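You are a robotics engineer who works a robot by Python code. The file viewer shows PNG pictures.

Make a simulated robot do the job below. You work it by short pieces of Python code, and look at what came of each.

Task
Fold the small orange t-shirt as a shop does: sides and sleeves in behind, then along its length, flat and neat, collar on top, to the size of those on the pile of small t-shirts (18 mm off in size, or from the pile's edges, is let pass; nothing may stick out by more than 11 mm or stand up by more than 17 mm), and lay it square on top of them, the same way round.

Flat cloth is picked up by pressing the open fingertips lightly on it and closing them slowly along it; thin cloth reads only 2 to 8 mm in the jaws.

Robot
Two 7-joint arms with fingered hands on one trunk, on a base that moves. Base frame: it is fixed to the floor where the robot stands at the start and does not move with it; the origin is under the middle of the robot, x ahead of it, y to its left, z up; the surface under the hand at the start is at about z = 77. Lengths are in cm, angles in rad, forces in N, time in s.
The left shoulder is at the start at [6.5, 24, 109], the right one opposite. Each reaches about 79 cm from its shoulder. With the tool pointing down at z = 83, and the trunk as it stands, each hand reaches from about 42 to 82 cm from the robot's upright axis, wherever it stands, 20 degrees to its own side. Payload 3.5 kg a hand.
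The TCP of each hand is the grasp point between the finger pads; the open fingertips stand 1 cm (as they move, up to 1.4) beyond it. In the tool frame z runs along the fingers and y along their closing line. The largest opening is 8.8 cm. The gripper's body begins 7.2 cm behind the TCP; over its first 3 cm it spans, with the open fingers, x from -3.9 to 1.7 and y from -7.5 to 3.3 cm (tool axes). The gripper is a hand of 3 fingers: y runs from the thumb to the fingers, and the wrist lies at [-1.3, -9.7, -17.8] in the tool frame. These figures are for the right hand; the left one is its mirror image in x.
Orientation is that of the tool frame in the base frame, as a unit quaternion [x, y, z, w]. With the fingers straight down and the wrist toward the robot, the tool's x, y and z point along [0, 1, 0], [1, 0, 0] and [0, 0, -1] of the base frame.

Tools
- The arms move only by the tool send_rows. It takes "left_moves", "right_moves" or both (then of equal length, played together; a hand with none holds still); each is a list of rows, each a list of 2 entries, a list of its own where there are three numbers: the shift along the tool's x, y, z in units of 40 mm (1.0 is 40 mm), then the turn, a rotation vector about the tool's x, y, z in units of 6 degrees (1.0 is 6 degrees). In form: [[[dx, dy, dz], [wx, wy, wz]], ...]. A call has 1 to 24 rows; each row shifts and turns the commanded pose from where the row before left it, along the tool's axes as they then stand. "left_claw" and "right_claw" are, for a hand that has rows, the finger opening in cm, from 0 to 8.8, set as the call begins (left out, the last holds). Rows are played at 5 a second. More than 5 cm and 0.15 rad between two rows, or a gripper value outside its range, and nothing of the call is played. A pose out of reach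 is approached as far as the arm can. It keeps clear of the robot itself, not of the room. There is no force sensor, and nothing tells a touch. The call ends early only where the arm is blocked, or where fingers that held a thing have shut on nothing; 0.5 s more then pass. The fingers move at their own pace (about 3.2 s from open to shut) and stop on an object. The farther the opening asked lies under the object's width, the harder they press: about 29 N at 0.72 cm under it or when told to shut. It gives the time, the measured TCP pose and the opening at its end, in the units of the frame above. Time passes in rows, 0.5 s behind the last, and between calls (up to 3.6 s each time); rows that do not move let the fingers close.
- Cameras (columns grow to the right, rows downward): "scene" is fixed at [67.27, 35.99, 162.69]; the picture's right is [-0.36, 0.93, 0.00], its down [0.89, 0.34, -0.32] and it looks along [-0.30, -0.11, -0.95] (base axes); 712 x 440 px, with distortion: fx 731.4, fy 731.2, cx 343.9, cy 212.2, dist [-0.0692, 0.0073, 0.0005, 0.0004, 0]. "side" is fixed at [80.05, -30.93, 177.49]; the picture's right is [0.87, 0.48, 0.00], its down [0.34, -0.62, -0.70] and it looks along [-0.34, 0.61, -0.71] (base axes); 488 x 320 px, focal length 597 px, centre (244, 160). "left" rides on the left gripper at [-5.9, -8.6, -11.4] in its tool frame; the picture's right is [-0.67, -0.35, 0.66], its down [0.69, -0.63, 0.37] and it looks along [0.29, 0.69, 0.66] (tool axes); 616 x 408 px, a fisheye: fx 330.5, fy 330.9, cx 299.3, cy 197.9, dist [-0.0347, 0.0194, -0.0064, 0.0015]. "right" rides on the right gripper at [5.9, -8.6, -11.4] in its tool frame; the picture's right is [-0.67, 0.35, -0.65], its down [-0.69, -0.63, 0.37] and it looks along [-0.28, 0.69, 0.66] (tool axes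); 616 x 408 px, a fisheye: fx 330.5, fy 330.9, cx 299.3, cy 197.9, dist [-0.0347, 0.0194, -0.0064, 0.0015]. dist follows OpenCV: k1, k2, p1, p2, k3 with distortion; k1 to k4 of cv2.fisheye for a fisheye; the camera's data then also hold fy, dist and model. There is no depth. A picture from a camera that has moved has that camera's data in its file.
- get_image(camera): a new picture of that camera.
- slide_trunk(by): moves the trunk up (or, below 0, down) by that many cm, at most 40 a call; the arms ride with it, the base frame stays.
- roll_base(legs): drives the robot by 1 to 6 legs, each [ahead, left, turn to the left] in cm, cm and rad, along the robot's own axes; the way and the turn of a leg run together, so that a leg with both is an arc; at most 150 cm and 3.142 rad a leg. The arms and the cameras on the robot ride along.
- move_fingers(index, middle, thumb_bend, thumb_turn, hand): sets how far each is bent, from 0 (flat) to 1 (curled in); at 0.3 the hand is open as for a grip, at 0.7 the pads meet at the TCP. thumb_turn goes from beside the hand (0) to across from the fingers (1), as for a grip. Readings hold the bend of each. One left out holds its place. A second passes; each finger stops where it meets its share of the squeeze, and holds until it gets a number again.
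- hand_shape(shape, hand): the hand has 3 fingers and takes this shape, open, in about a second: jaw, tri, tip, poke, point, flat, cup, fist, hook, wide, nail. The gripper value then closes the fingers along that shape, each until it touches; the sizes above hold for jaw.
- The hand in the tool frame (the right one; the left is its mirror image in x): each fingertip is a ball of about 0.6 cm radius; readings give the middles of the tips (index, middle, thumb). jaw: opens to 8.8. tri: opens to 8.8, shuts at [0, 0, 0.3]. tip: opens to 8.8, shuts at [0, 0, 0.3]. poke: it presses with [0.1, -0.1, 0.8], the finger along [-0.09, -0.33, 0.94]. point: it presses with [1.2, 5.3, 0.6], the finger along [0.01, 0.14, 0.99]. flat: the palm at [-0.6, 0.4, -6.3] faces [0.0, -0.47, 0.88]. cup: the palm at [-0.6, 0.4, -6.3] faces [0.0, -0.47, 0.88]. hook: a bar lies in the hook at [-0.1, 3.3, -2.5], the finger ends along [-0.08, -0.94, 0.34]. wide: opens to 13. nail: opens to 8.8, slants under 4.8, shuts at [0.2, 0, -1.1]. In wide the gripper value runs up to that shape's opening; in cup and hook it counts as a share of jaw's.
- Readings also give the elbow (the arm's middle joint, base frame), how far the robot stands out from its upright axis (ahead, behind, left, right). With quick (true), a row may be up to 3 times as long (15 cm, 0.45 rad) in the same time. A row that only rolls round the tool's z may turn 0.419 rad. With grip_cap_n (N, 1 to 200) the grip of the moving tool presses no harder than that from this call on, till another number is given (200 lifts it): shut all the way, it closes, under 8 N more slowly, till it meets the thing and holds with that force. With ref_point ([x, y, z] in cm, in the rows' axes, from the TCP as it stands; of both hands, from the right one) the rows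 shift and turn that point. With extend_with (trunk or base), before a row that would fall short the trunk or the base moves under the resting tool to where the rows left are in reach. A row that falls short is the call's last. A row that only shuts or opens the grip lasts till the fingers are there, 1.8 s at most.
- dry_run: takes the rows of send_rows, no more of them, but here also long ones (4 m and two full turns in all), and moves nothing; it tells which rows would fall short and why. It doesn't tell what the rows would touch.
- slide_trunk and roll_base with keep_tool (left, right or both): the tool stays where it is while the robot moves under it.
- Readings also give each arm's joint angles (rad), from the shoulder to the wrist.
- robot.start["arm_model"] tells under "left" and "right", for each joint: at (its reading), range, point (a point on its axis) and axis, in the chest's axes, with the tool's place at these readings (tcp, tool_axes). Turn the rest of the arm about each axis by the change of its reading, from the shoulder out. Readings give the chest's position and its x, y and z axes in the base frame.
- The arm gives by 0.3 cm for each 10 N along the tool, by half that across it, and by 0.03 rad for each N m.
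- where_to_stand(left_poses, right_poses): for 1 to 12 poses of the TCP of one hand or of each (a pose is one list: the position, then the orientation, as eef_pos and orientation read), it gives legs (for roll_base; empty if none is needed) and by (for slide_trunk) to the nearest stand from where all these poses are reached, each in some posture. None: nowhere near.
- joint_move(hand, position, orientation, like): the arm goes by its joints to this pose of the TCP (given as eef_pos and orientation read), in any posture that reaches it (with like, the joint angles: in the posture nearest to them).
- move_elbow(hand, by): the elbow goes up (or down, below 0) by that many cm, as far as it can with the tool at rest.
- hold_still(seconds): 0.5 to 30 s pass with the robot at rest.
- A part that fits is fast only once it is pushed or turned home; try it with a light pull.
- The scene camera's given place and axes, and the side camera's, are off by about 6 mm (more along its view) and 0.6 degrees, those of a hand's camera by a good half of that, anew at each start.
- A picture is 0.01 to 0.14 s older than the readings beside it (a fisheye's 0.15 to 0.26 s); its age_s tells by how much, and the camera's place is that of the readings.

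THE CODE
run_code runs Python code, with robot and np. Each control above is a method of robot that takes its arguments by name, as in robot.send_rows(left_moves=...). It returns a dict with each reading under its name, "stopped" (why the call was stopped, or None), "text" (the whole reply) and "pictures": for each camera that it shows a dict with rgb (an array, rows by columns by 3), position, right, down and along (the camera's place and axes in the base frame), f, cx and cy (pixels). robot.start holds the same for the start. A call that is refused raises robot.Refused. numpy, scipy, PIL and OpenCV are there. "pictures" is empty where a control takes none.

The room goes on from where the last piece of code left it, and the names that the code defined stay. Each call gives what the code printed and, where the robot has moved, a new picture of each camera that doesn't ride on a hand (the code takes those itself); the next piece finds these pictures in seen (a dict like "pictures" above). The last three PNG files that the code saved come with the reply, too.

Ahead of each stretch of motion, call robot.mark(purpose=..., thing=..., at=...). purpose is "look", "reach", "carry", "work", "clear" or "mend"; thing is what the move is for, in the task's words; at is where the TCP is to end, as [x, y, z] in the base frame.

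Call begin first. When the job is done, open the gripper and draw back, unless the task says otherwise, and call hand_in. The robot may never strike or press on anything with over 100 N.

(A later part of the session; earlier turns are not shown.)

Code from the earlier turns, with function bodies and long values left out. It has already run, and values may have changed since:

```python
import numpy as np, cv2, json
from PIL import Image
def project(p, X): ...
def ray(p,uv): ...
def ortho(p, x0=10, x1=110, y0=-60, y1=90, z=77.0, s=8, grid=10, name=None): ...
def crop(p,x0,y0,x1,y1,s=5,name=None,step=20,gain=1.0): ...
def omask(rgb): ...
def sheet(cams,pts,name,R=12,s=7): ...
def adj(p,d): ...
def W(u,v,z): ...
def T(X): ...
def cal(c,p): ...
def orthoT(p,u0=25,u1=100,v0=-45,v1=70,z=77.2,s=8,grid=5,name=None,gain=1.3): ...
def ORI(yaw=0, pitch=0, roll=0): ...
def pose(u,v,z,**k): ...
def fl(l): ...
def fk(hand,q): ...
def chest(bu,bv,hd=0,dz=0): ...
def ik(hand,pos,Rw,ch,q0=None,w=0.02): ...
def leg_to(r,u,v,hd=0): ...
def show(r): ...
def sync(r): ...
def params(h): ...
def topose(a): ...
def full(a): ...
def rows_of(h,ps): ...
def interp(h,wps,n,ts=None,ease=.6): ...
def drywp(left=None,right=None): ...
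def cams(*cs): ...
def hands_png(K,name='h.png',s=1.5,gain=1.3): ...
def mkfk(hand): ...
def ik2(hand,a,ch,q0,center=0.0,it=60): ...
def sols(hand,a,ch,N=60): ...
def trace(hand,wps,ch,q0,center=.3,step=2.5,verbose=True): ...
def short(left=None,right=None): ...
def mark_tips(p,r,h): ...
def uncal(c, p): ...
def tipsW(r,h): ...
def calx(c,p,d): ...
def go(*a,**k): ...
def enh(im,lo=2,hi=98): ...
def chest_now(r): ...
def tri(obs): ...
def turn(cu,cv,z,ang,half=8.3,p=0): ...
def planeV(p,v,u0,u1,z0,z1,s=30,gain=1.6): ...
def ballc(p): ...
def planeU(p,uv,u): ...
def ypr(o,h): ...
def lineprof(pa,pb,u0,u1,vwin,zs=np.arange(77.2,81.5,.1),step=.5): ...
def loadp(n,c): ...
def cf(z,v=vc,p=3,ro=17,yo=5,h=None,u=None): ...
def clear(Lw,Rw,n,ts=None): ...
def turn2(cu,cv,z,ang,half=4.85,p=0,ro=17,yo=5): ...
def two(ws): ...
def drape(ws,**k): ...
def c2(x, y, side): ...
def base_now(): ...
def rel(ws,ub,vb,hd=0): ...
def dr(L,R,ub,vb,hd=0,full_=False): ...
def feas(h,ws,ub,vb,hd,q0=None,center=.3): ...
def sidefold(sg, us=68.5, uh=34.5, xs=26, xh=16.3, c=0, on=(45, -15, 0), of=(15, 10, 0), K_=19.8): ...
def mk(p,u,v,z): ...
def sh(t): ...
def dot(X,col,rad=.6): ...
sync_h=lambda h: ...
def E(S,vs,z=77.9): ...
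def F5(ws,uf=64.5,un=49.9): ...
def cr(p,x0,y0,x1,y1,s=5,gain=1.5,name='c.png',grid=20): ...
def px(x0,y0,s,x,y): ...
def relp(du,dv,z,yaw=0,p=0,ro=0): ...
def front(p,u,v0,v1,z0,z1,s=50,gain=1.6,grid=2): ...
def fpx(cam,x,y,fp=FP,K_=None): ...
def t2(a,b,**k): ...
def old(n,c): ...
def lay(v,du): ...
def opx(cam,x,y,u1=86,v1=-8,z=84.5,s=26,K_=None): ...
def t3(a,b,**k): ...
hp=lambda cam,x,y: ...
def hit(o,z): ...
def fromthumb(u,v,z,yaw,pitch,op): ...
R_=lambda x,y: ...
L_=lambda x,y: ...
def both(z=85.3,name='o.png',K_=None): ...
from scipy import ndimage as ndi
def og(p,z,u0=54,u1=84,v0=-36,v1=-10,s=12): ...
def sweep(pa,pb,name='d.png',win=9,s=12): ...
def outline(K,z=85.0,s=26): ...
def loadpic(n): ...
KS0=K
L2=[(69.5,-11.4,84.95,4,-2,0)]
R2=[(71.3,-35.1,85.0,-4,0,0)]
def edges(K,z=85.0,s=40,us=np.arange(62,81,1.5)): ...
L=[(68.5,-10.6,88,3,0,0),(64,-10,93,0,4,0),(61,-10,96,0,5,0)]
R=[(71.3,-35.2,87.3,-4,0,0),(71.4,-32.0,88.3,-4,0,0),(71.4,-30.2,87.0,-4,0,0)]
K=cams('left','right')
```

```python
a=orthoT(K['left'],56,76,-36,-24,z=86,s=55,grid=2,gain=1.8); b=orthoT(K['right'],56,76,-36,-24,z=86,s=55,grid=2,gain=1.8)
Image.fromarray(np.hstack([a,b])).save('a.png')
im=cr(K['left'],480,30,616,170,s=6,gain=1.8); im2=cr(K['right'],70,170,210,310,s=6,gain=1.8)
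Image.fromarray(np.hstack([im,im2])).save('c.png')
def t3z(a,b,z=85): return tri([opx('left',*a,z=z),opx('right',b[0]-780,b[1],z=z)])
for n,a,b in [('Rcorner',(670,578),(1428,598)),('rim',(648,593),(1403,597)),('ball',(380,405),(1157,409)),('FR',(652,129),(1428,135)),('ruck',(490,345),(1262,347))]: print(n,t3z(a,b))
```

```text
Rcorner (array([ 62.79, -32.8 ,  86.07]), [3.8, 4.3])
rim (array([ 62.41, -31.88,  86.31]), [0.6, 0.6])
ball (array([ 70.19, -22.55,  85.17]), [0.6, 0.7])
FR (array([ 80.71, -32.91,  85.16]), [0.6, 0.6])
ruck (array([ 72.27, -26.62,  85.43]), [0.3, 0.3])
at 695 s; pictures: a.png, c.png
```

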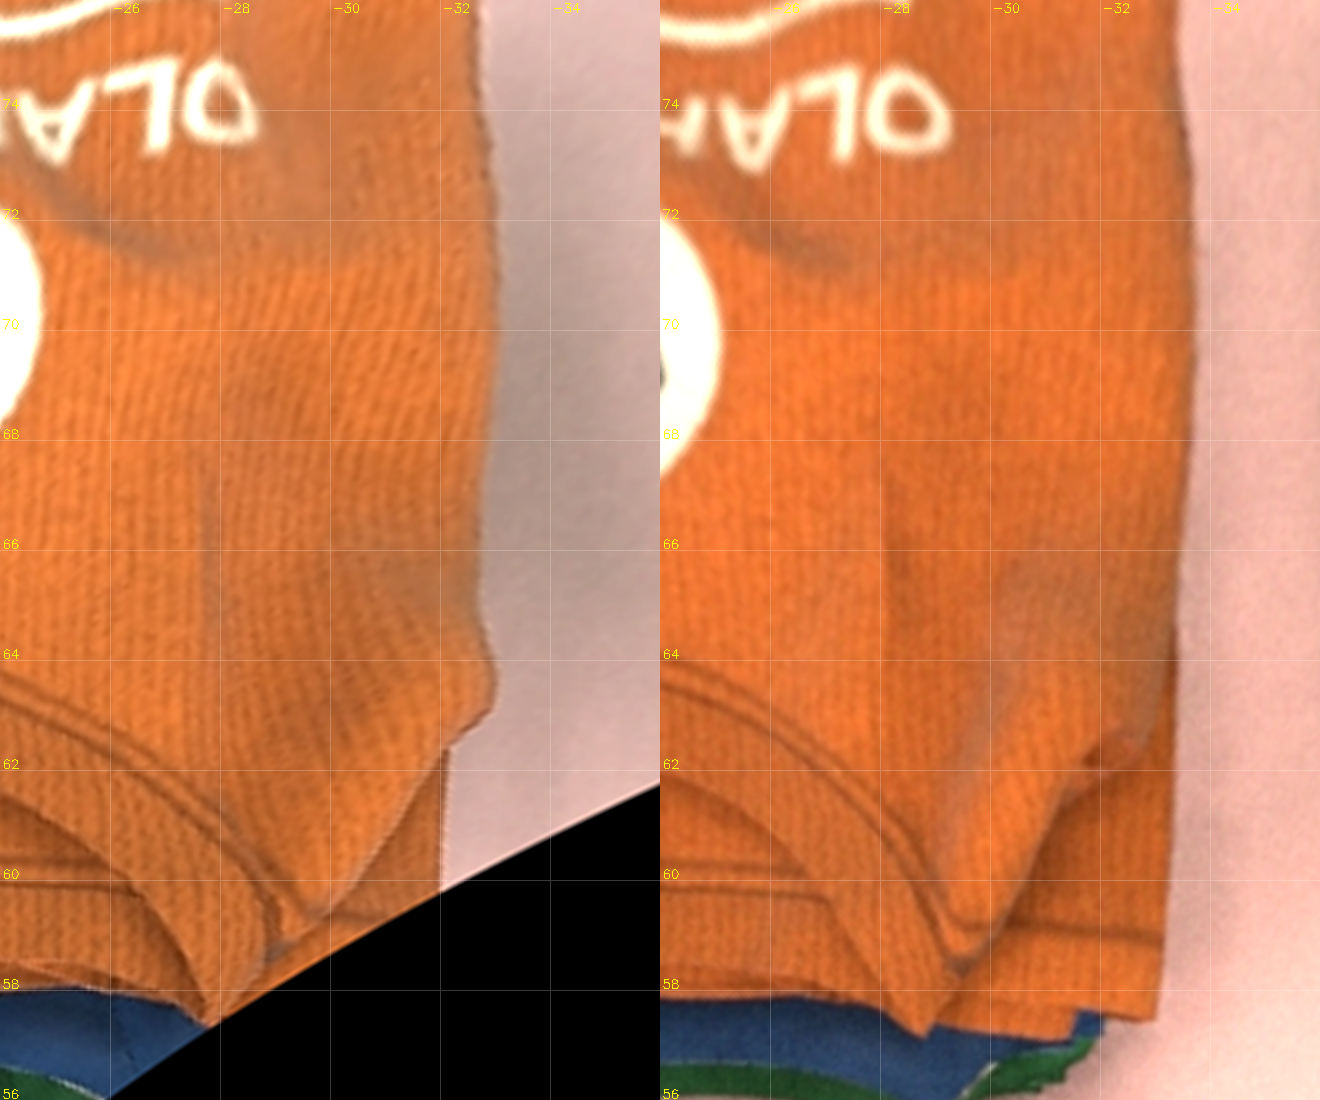

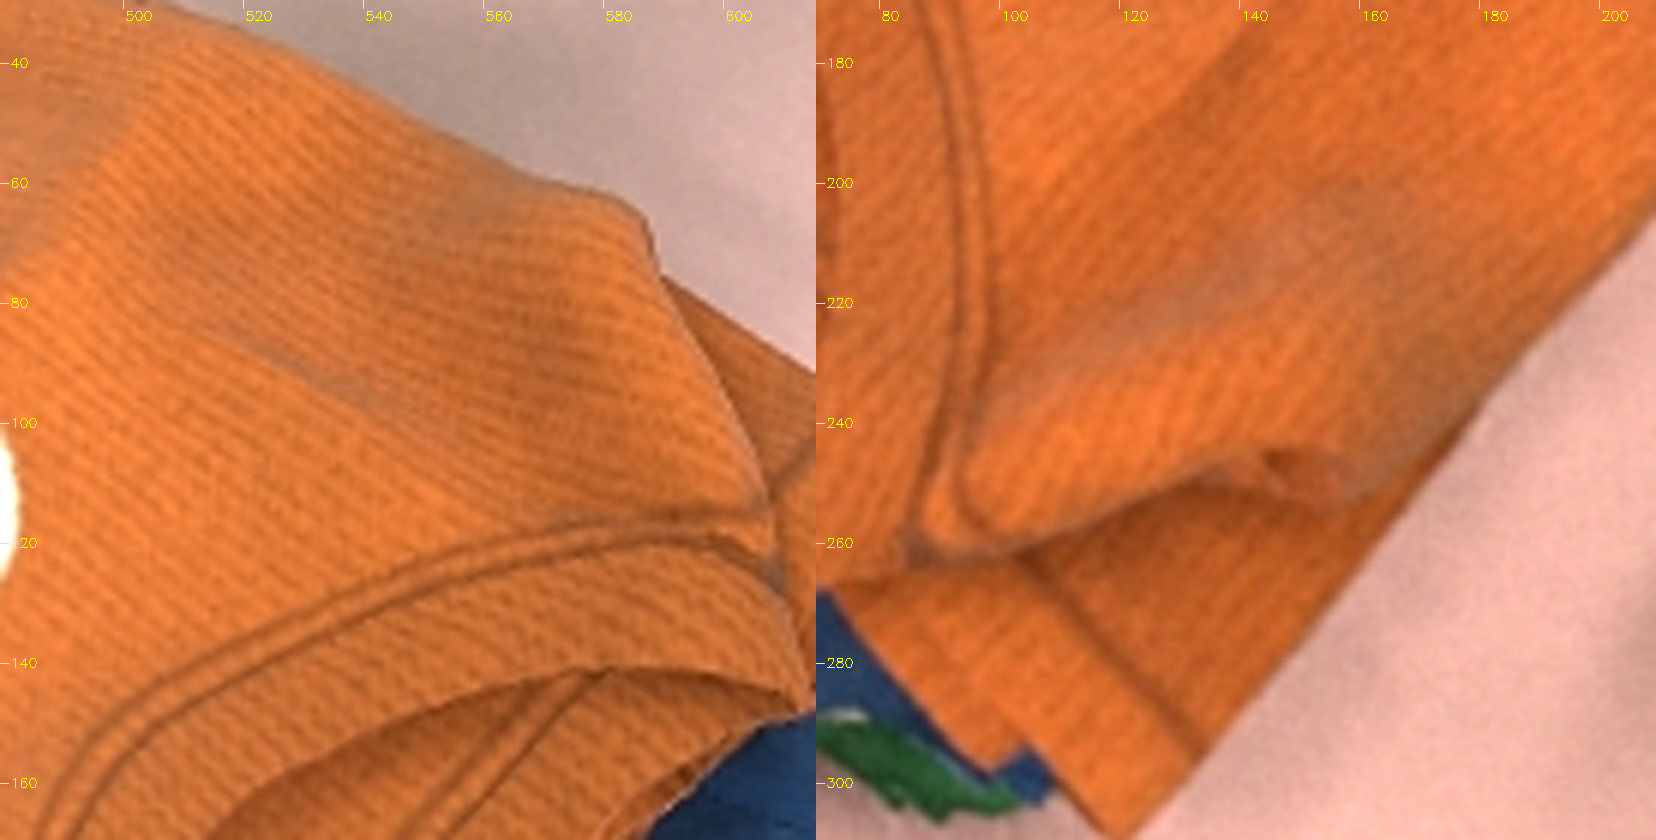

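```python
L=[(62,-14.5,91.5,-8,4,0),(61.9,-16.0,88.6,-10,3,0)]; R=[(63.5,-33,91.5,8,4,0),(64.1,-31.8,88.8,10,3,0)]
L2=[(61.7,-16.1,87.2,-10,3,0),(61.1,-16.3,85.5,-10,3,0),(61.0,-16.3,84.85,-10,3,0)]; R2=[(63.8,-31.8,87.6,10,3,0),(62.7,-31.6,85.5,10,3,0),(62.6,-31.6,84.8,10,3,0)]
print(short(L+L2,R+R2))
mk('work',*R2[-1][:3])
go(L,R,n=12,left_claw=1.3,right_claw=1.3,ease=.5)
go(L2,R2,n=9,ease=.3,hold=3)
K=cams('left','right'); both(85); hands_png(K,'h.png',gain=1.6)
```

```text
every row is in reach
t 698.0 stopped None
left [ 61.95 -15.97  88.57] ypr [-9.8  2.8 -0.1] open 1.2 bend [0.64, 0.64, 0.65, 1.0] 
    tips [[63.04, -16.67, 88.34], [63.35, -15.3, 88.25], [60.64, -15.71, 88.2]] 
    q [1.689, 0.949, -1.018, 1.951, 1.545, -1.784, 1.728] elb [ 43.   14.2 101. ]
right [ 64.14 -31.79  88.83] ypr [ 9.9  3.3 -0.2] open 1.44 bend [0.64, 0.65, 0.64, 1.0] 
    tips [[65.21, -31.06, 88.67], [65.51, -32.49, 88.62], [62.8, -32.0, 88.58]] 
    q [1.703, 0.96, -1.035, 1.88, 1.517, -1.709, 1.637] elb [ 42.8 -61.2 101.4]
base [  3.1 -23.6] 0.1 chest z 100.47
  err left [ 0.05  0.03 -0.03]
  err right [0.04 0.01 0.03]
t 700.9 stopped None
left [ 61.03 -16.36  85.05] ypr [-9.8  2.8 -0.1] open 1.34 bend [0.64, 0.64, 0.64, 1.0] 
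    tips [[62.22, -17.0, 84.79], [62.58, -15.73, 84.88], [59.76, -16.08, 84.74]] 
    q [1.62, 0.93, -1.049, 1.993, 1.445, -1.756, 1.766] elb [42.9 14.2 98.9]
right [ 62.56 -31.67  84.93] ypr [ 9.9  3.  -0.1] open 1.14 bend [0.64, 0.64, 0.65, 1.0] 
    tips [[63.67, -30.9, 84.63], [63.91, -32.38, 84.66], [61.18, -31.85, 84.61]] 
    q [1.627, 0.956, -1.068, 1.95, 1.426, -1.684, 1.693] elb [ 42.5 -61.6  99.3]
base [  3.1 -23.6] 0.1 chest z 100.49
  err left [ 0.03 -0.06  0.2 ]
  err right [-0.04 -0.07  0.13]
at 701 s; pictures: scene, side, o.png, h.png
```

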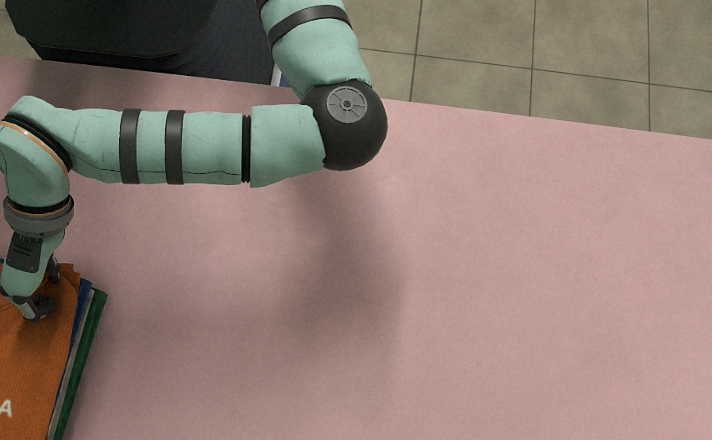

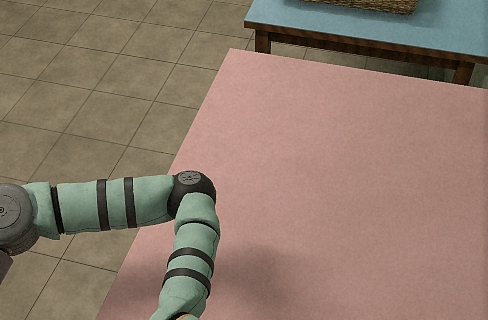

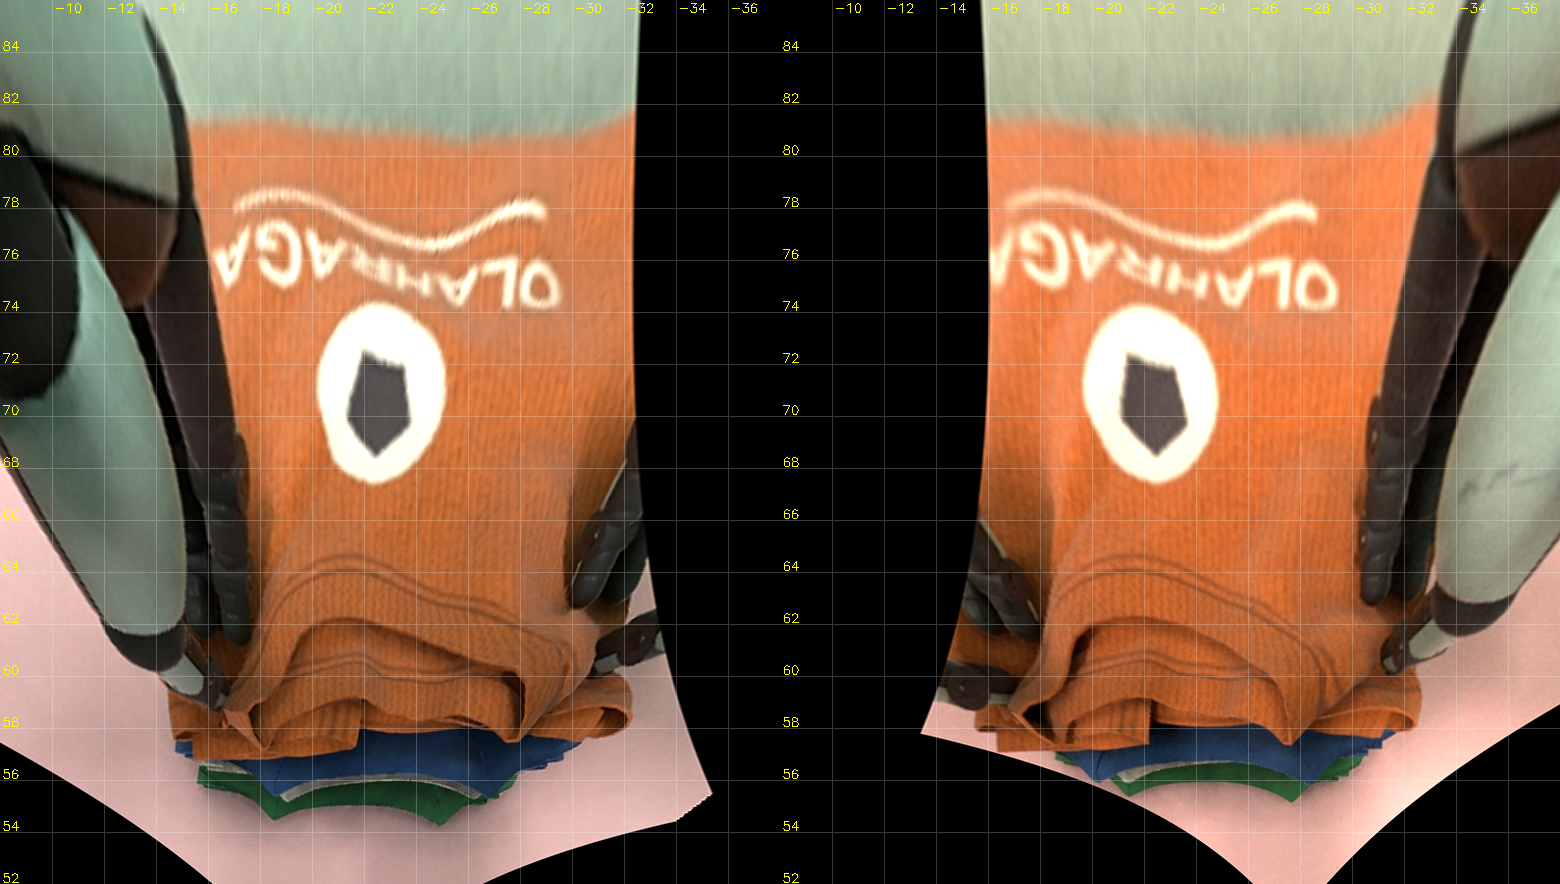

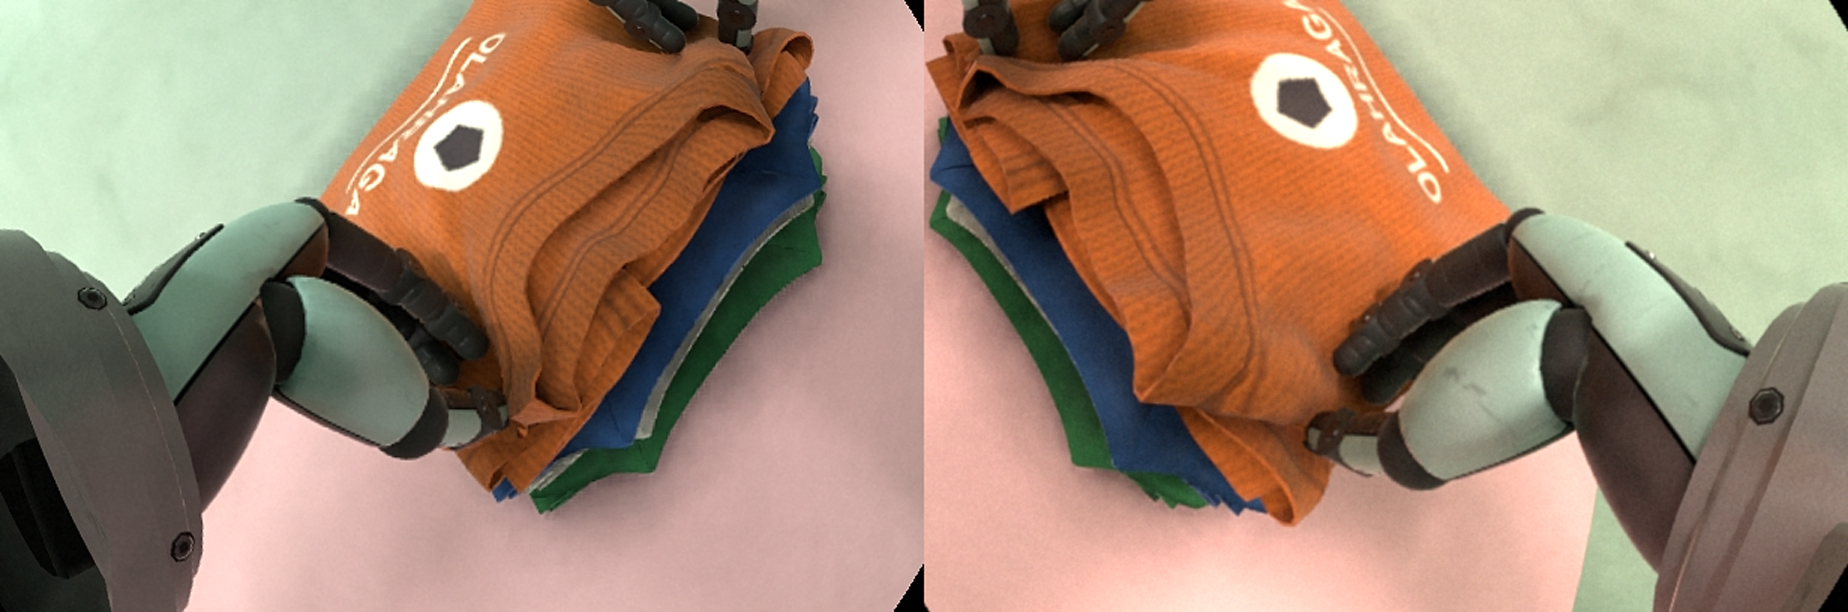

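```python
mk('clear',59.5,-34.5,95)
go([(61.0,-16.3,88,-10,3,0)],[(62.6,-31.6,88,10,3,0)],n=5,ease=.4)
K=cams('left','right'); hands_png(K,'h.png',gain=1.6); H,Q=sweep(K['left'],K['right'],win=6); both(85.5)
```

```text
t 702.4 stopped None
left [ 61.03 -16.33  88.  ] ypr [-9.8  2.8 -0.1] open 1.36 bend [0.64, 0.64, 0.64, 1.0] 
    tips [[62.23, -16.97, 87.74], [62.48, -15.65, 87.67], [59.74, -16.19, 87.73]] 
    q [1.684, 0.948, -1.03, 1.986, 1.536, -1.794, 1.77] elb [ 43.   14.2 100.8]
right [ 62.62 -31.62  88.04] ypr [ 9.9  2.9 -0.2] open 1.4 bend [0.64, 0.64, 0.63, 1.0] 
    tips [[63.69, -30.88, 87.82], [63.98, -32.33, 87.77], [61.21, -31.85, 87.83]] 
    q [1.693, 0.97, -1.047, 1.939, 1.518, -1.728, 1.691] elb [ 42.6 -61.5 101.2]
base [  3.1 -23.6] 0.1 chest z 100.47
  err left [ 0.03 -0.03  0.  ]
  err right [ 0.02 -0.02  0.04]
at 702 s; pictures: scene, side, h.png, d.png, o.png
```

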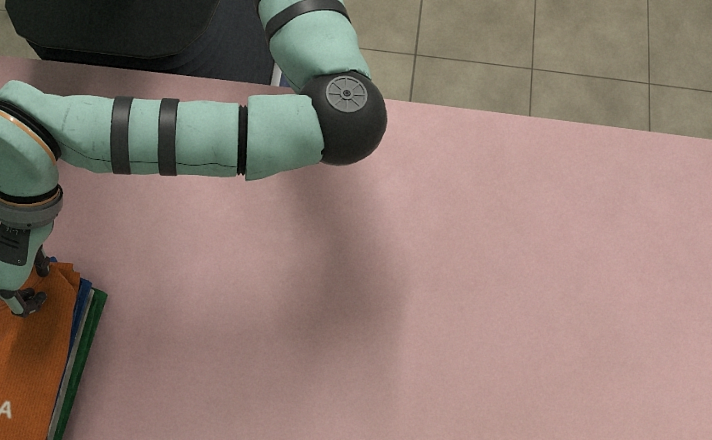

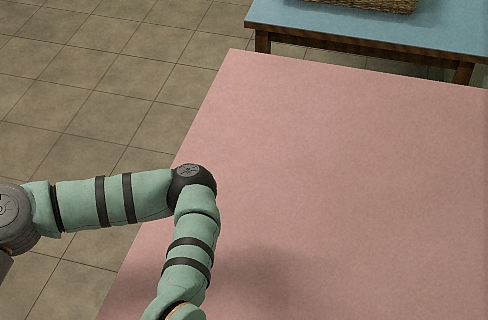

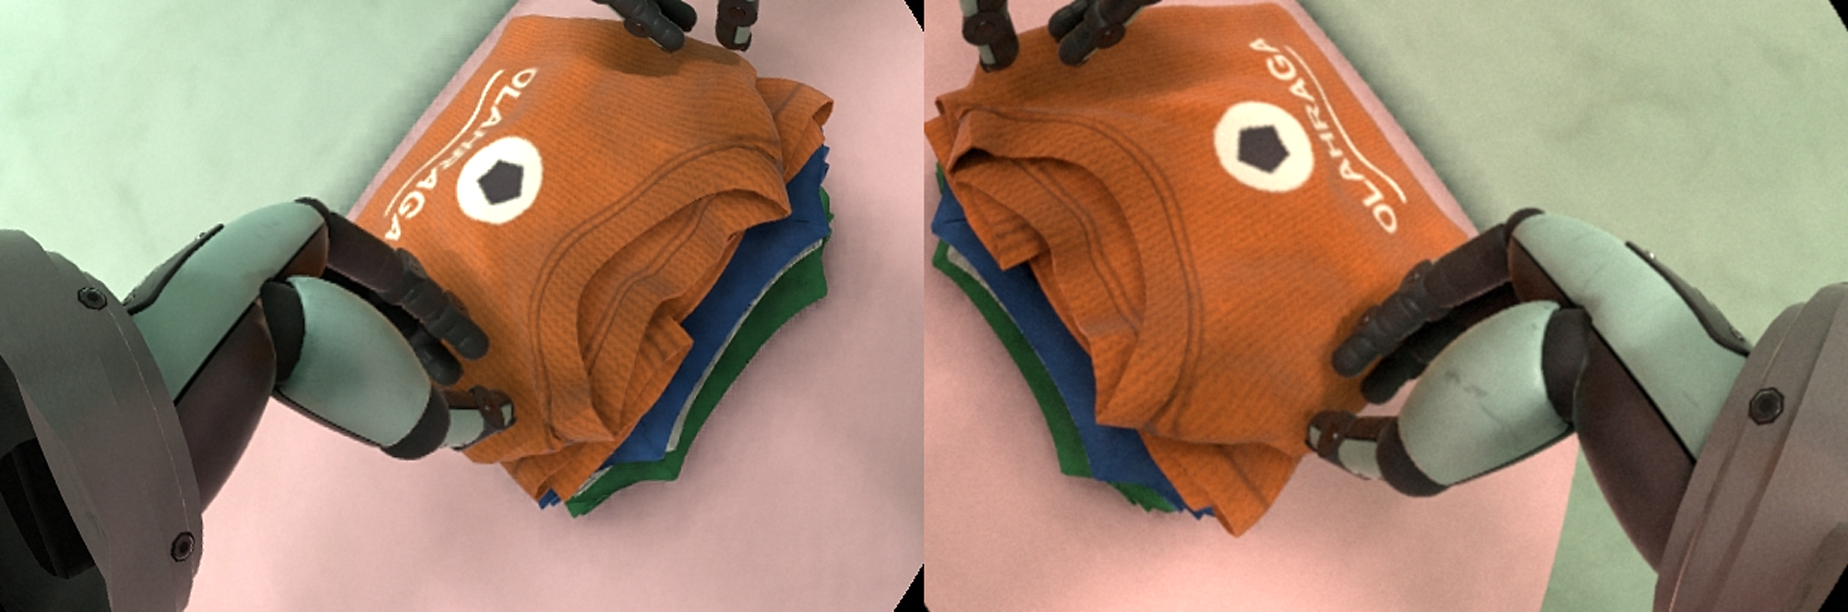

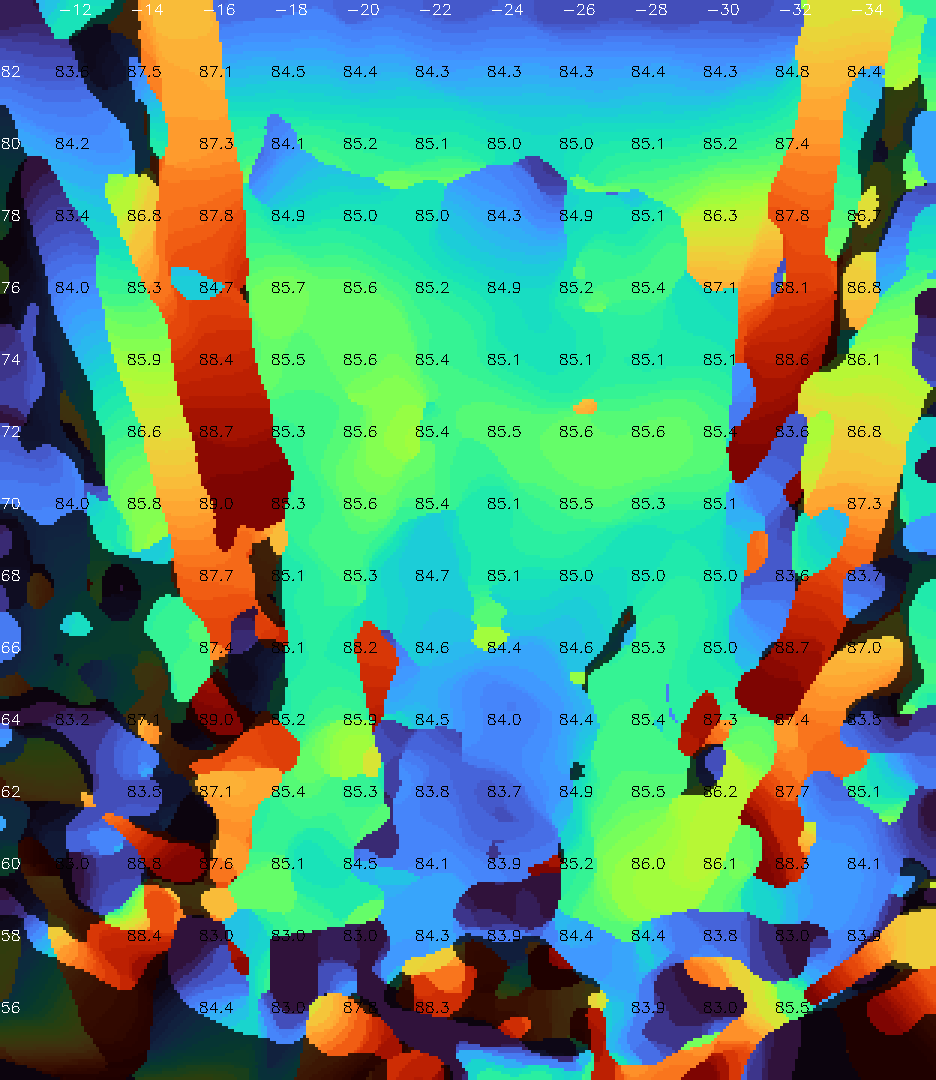

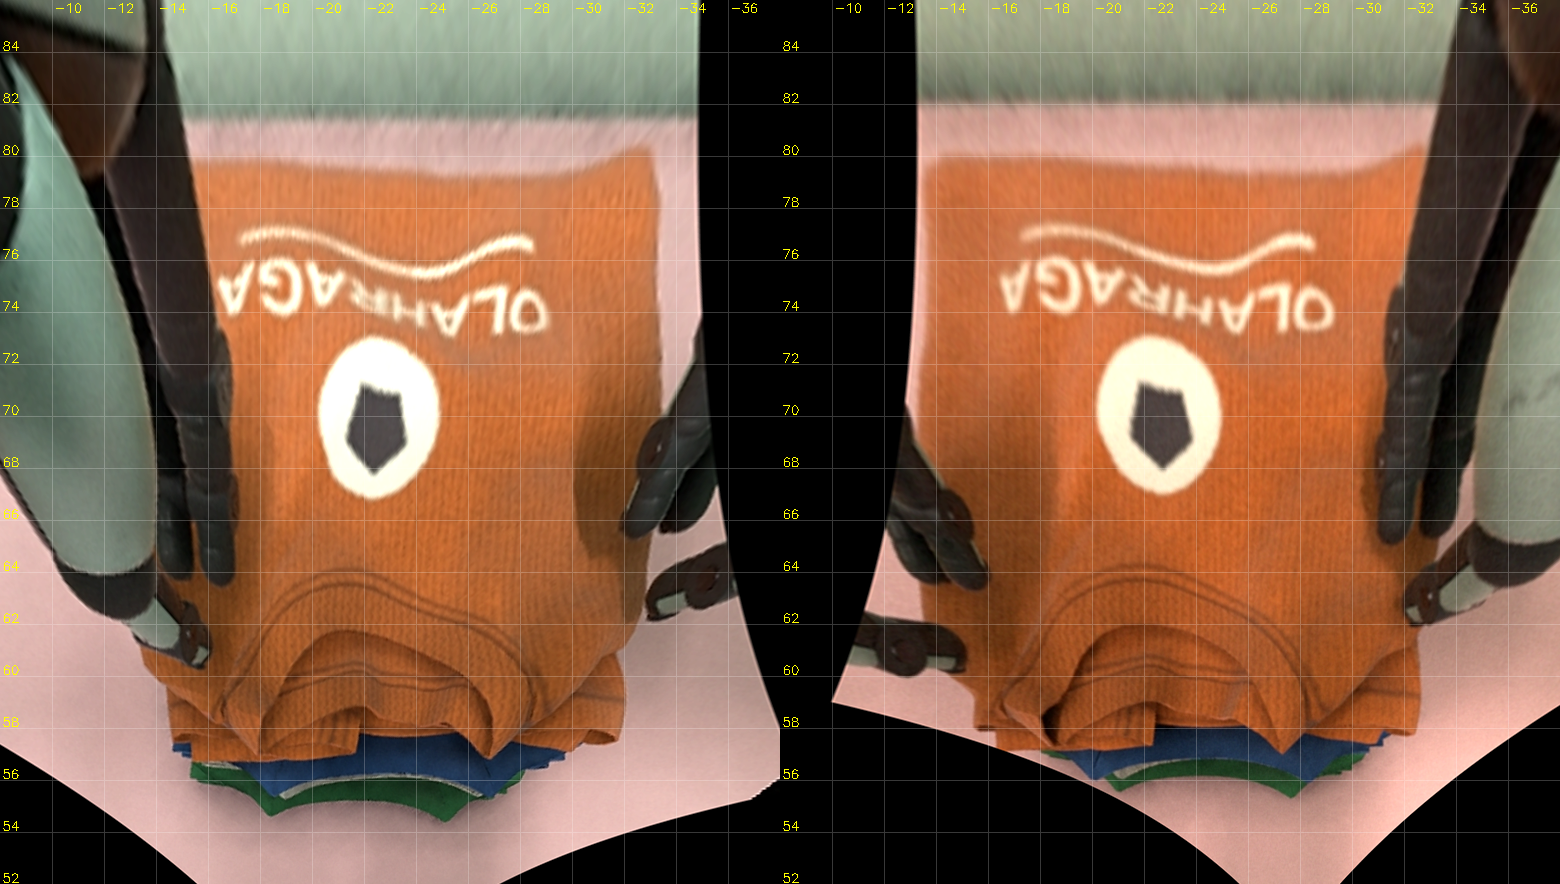

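```python
L=[(59.5,-11.5,95,0,5,0)]; R=[(59.5,-35,95,0,5,0)]
go(L,R,n=9,left_claw=4,right_claw=4)
K=cams('left','right'); both(85); outline(K); H,Q=sweep(K['left'],K['right'],win=7); hands_png(K,'h.png',gain=1.6)
```

```text
t 704.7 stopped None
left [ 59.6  -11.48  95.02] ypr [-0.1  4.6 -0.1] open 3.92 bend [0.52, 0.52, 0.53, 1.0] 
    tips [[62.27, -11.97, 94.9], [62.28, -10.58, 94.82], [56.86, -11.49, 94.54]] 
    q [1.841, 1.115, -1.023, 2.063, 1.765, -1.948, 1.96] elb [ 40.7  17.  106.3]
right [ 59.48 -34.95  94.99] ypr [ 0.1  5.1 -0.2] open 3.78 bend [0.52, 0.52, 0.53, 1.0] 
    tips [[62.1, -34.49, 94.87], [62.15, -35.86, 94.82], [56.9, -34.95, 94.51]] 
    q [1.874, 1.112, -1.065, 2.068, 1.752, -1.93, 1.976] elb [ 40.7 -63.6 107. ]
base [  3.1 -23.6] 0.1 chest z 100.47
  err left [0.1  0.02 0.02]
  err right [-0.02  0.05 -0.01]
left [ 49.6 -17.3 106. ]
 u [59. 61. 63. 65. 67. 69. 71. 73. 75. 77. 79.]
 L [-13.88 -13.23 -13.08 -12.81 -12.65 -12.62 -12.73 -12.88 -12.88 -12.96
 -13.  ]
 R [-32.46 -32.31 -33.04 -33.27 -33.58 -33.73 -33.81 -33.73 -33.54 -33.62
 -33.58]
 v [-14.5 -16.5 -18.5 -20.5 -22.5 -24.5 -26.5 -28.5 -30.5 -32.5]
 F [80.69 80.65 80.62 80.46 80.38 80.27 80.15 80.15 80.27 80.88]
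 N [58.   57.19 57.31 57.35 58.23 58.23 57.58 57.85 57.62 59.46]
right [ 50.4 -29.1 105.4]
 u [59. 61. 63. 65. 67. 69. 71. 73. 75. 77. 79.]
 L [-15.92 -13.46 -13.12 -12.96 -12.88 -12.85 -12.92 -13.15 -13.27 -13.31
 -13.23]
 R [-32.88 -32.92 -33.12 -33.38 -33.62 -33.69 -33.81 -33.69 -33.5  -33.46
 -33.35]
 v [-14.5 -16.5 -18.5 -20.5 -22.5 -24.5 -26.5 -28.5 -30.5 -32.5]
 F [80.65 80.65 80.62 80.42 80.35 80.23 80.15 80.12 80.23 80.88]
 N [60.   58.62 57.31 57.31 58.23 58.23 57.85 57.92 57.62 57.88]
at 705 s; pictures: scene, side, o.png, d.png, h.png
```

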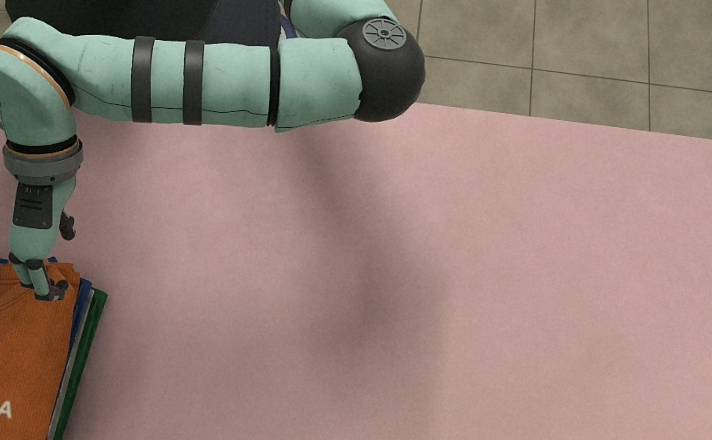

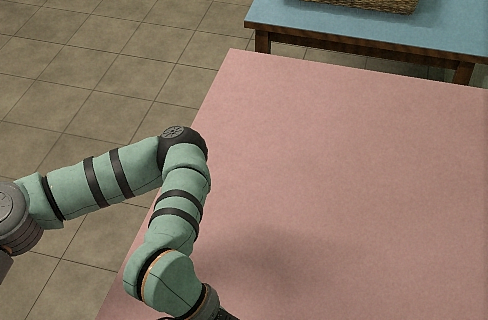

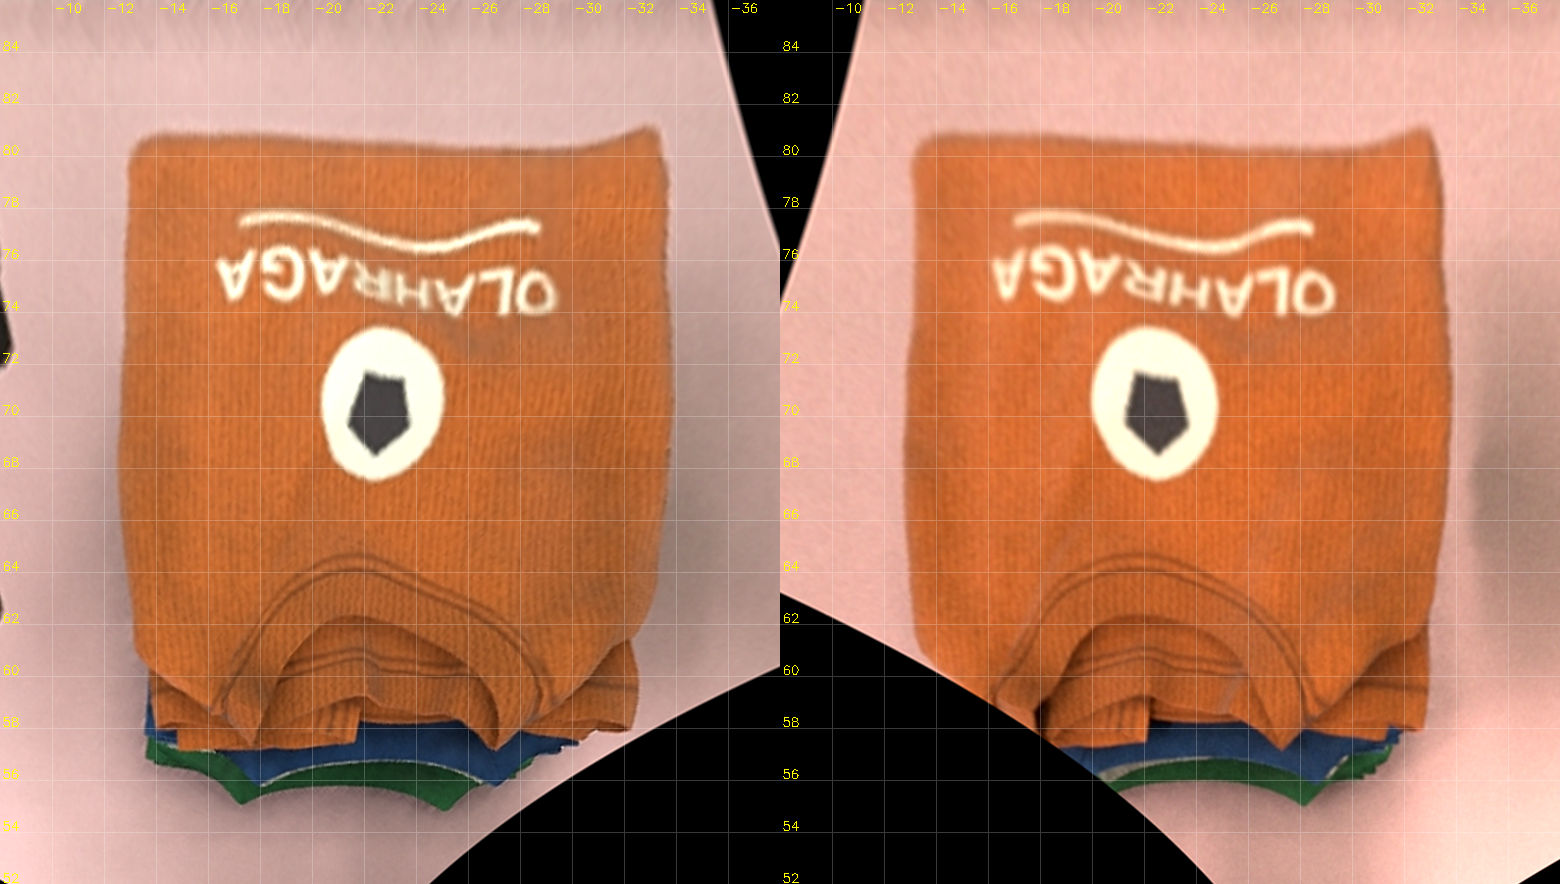

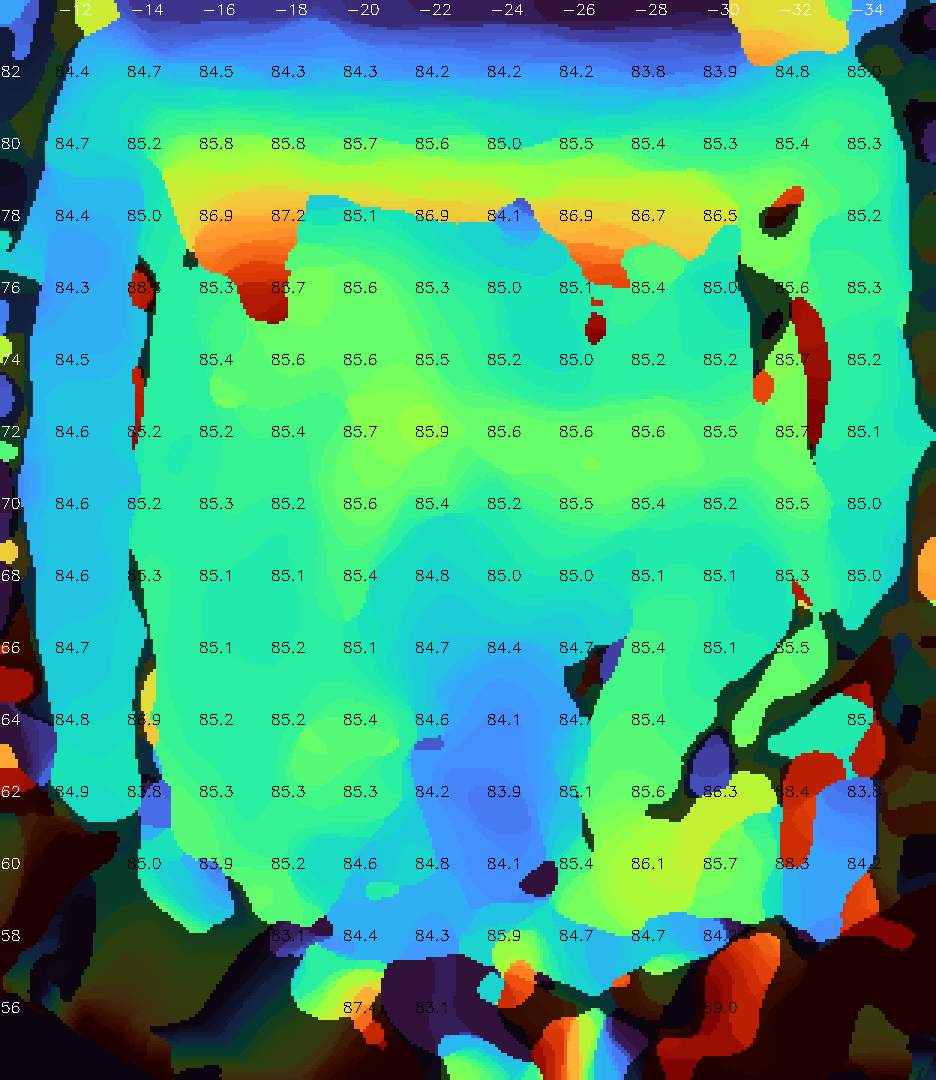

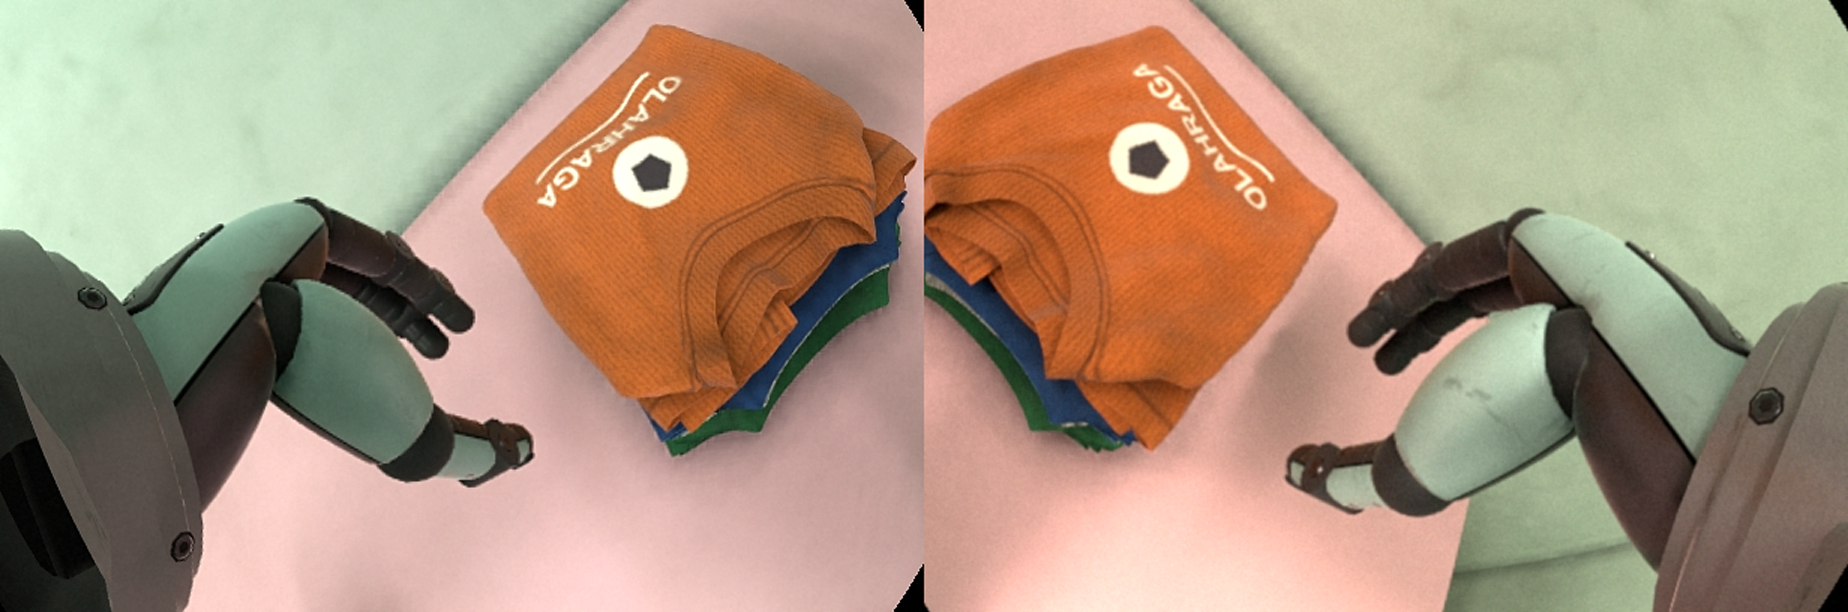

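```python
L=[(66,-15,91.5,-14,4,0),(68.5,-16.5,87.6,-18,3,0)]; R=[(67.5,-31.5,91.5,14,4,0),(70.7,-29.9,87.6,18,3,0)]
L1=[(68.5,-16.5,84.9,-18,3,0)]; R1=[(70.7,-29.9,84.9,18,3,0)]
L2=[(68.5,-17.3,84.9,-18,3,0)]; R2=[(70.7,-29.1,84.9,18,3,0)]
print(short(L+L1+L2,R+R1+R2))
mk('work',*R2[-1][:3])
go(L,R,n=11,left_claw=1.3,right_claw=1.3,ease=.5)
go(L1,R1,n=5)
go(L2,R2,n=5,hold=3)
K=cams('left','right'); both(85); H,Q=sweep(K['left'],K['right'],win=6)
```

```text
every row is in reach
t 707.4 stopped None
left [ 68.53 -16.52  87.59] ypr [-17.9   2.9   0.1] open 1.16 bend [0.65, 0.64, 0.66, 1.0] 
    tips [[69.51, -17.33, 87.37], [69.97, -16.0, 87.43], [67.29, -16.15, 87.19]] 
    q [1.621, 0.834, -0.93, 1.653, 1.45, -1.593, 1.29] elb [43.9 11.8 98.4]
right [ 70.71 -29.87  87.58] ypr [18.  3. -0.] open 1.08 bend [0.64, 0.64, 0.65, 1.0] 
    tips [[71.76, -28.99, 87.27], [72.2, -30.32, 87.35], [69.56, -30.23, 87.4]] 
    q [1.672, 0.805, -0.983, 1.538, 1.45, -1.513, 1.215] elb [ 44.4 -57.5  99.3]
base [  3.1 -23.6] 0.1 chest z 100.61
  err left [ 0.03 -0.02 -0.01]
  err right [ 0.01  0.03 -0.02]
t 708.9 stopped None
left [ 68.51 -16.53  85.09] ypr [-17.8   3.    0. ] open 1.18 bend [0.65, 0.64, 0.66, 1.0] 
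    tips [[69.5, -17.34, 84.87], [69.95, -16.01, 84.93], [67.28, -16.16, 84.69]] 
    q [1.573, 0.822, -0.942, 1.656, 1.386, -1.55, 1.283] elb [43.7 11.9 96.9]
right [ 70.74 -29.88  85.08] ypr [17.9  3.1  0. ] open 1.2 bend [0.64, 0.64, 0.64, 1.0] 
    tips [[71.79, -28.99, 84.77], [72.23, -30.33, 84.85], [69.59, -30.24, 84.89]] 
    q [1.625, 0.792, -0.995, 1.539, 1.389, -1.466, 1.21] elb [ 44.3 -57.5  97.9]
base [  3.1 -23.6] 0.1 chest z 100.63
  err left [ 0.01 -0.03  0.19]
  err right [0.04 0.02 0.18]
t 710.8 stopped None
left [ 68.57 -17.28  85.  ] ypr [-17.8   3.    0. ] open 0.7 bend [0.7, 0.69, 0.67, 1.0] 
    tips [[69.09, -17.99, 84.75], [69.63, -16.61, 84.75], [67.91, -17.01, 84.77]] 
    q [1.581, 0.803, -0.949, 1.644, 1.381, -1.555, 1.293] elb [44.  11.4 96.9]
right [ 70.74 -29.12  85.09] ypr [17.9  3.1 -0.1] open 1.36 bend [0.64, 0.64, 0.64, 1.0] 
    tips [[71.73, -28.33, 84.84], [72.22, -29.57, 84.86], [69.39, -29.58, 84.79]] 
    q [1.635, 0.773, -1.0, 1.529, 1.384, -1.475, 1.222] elb [ 44.5 -57.   97.9]
base [  3.1 -23.6] 0.1 chest z 100.62
  err left [0.07 0.02 0.1 ]
  err right [ 0.04 -0.02  0.19]
at 712 s; pictures: scene, side, o.png, d.png
```

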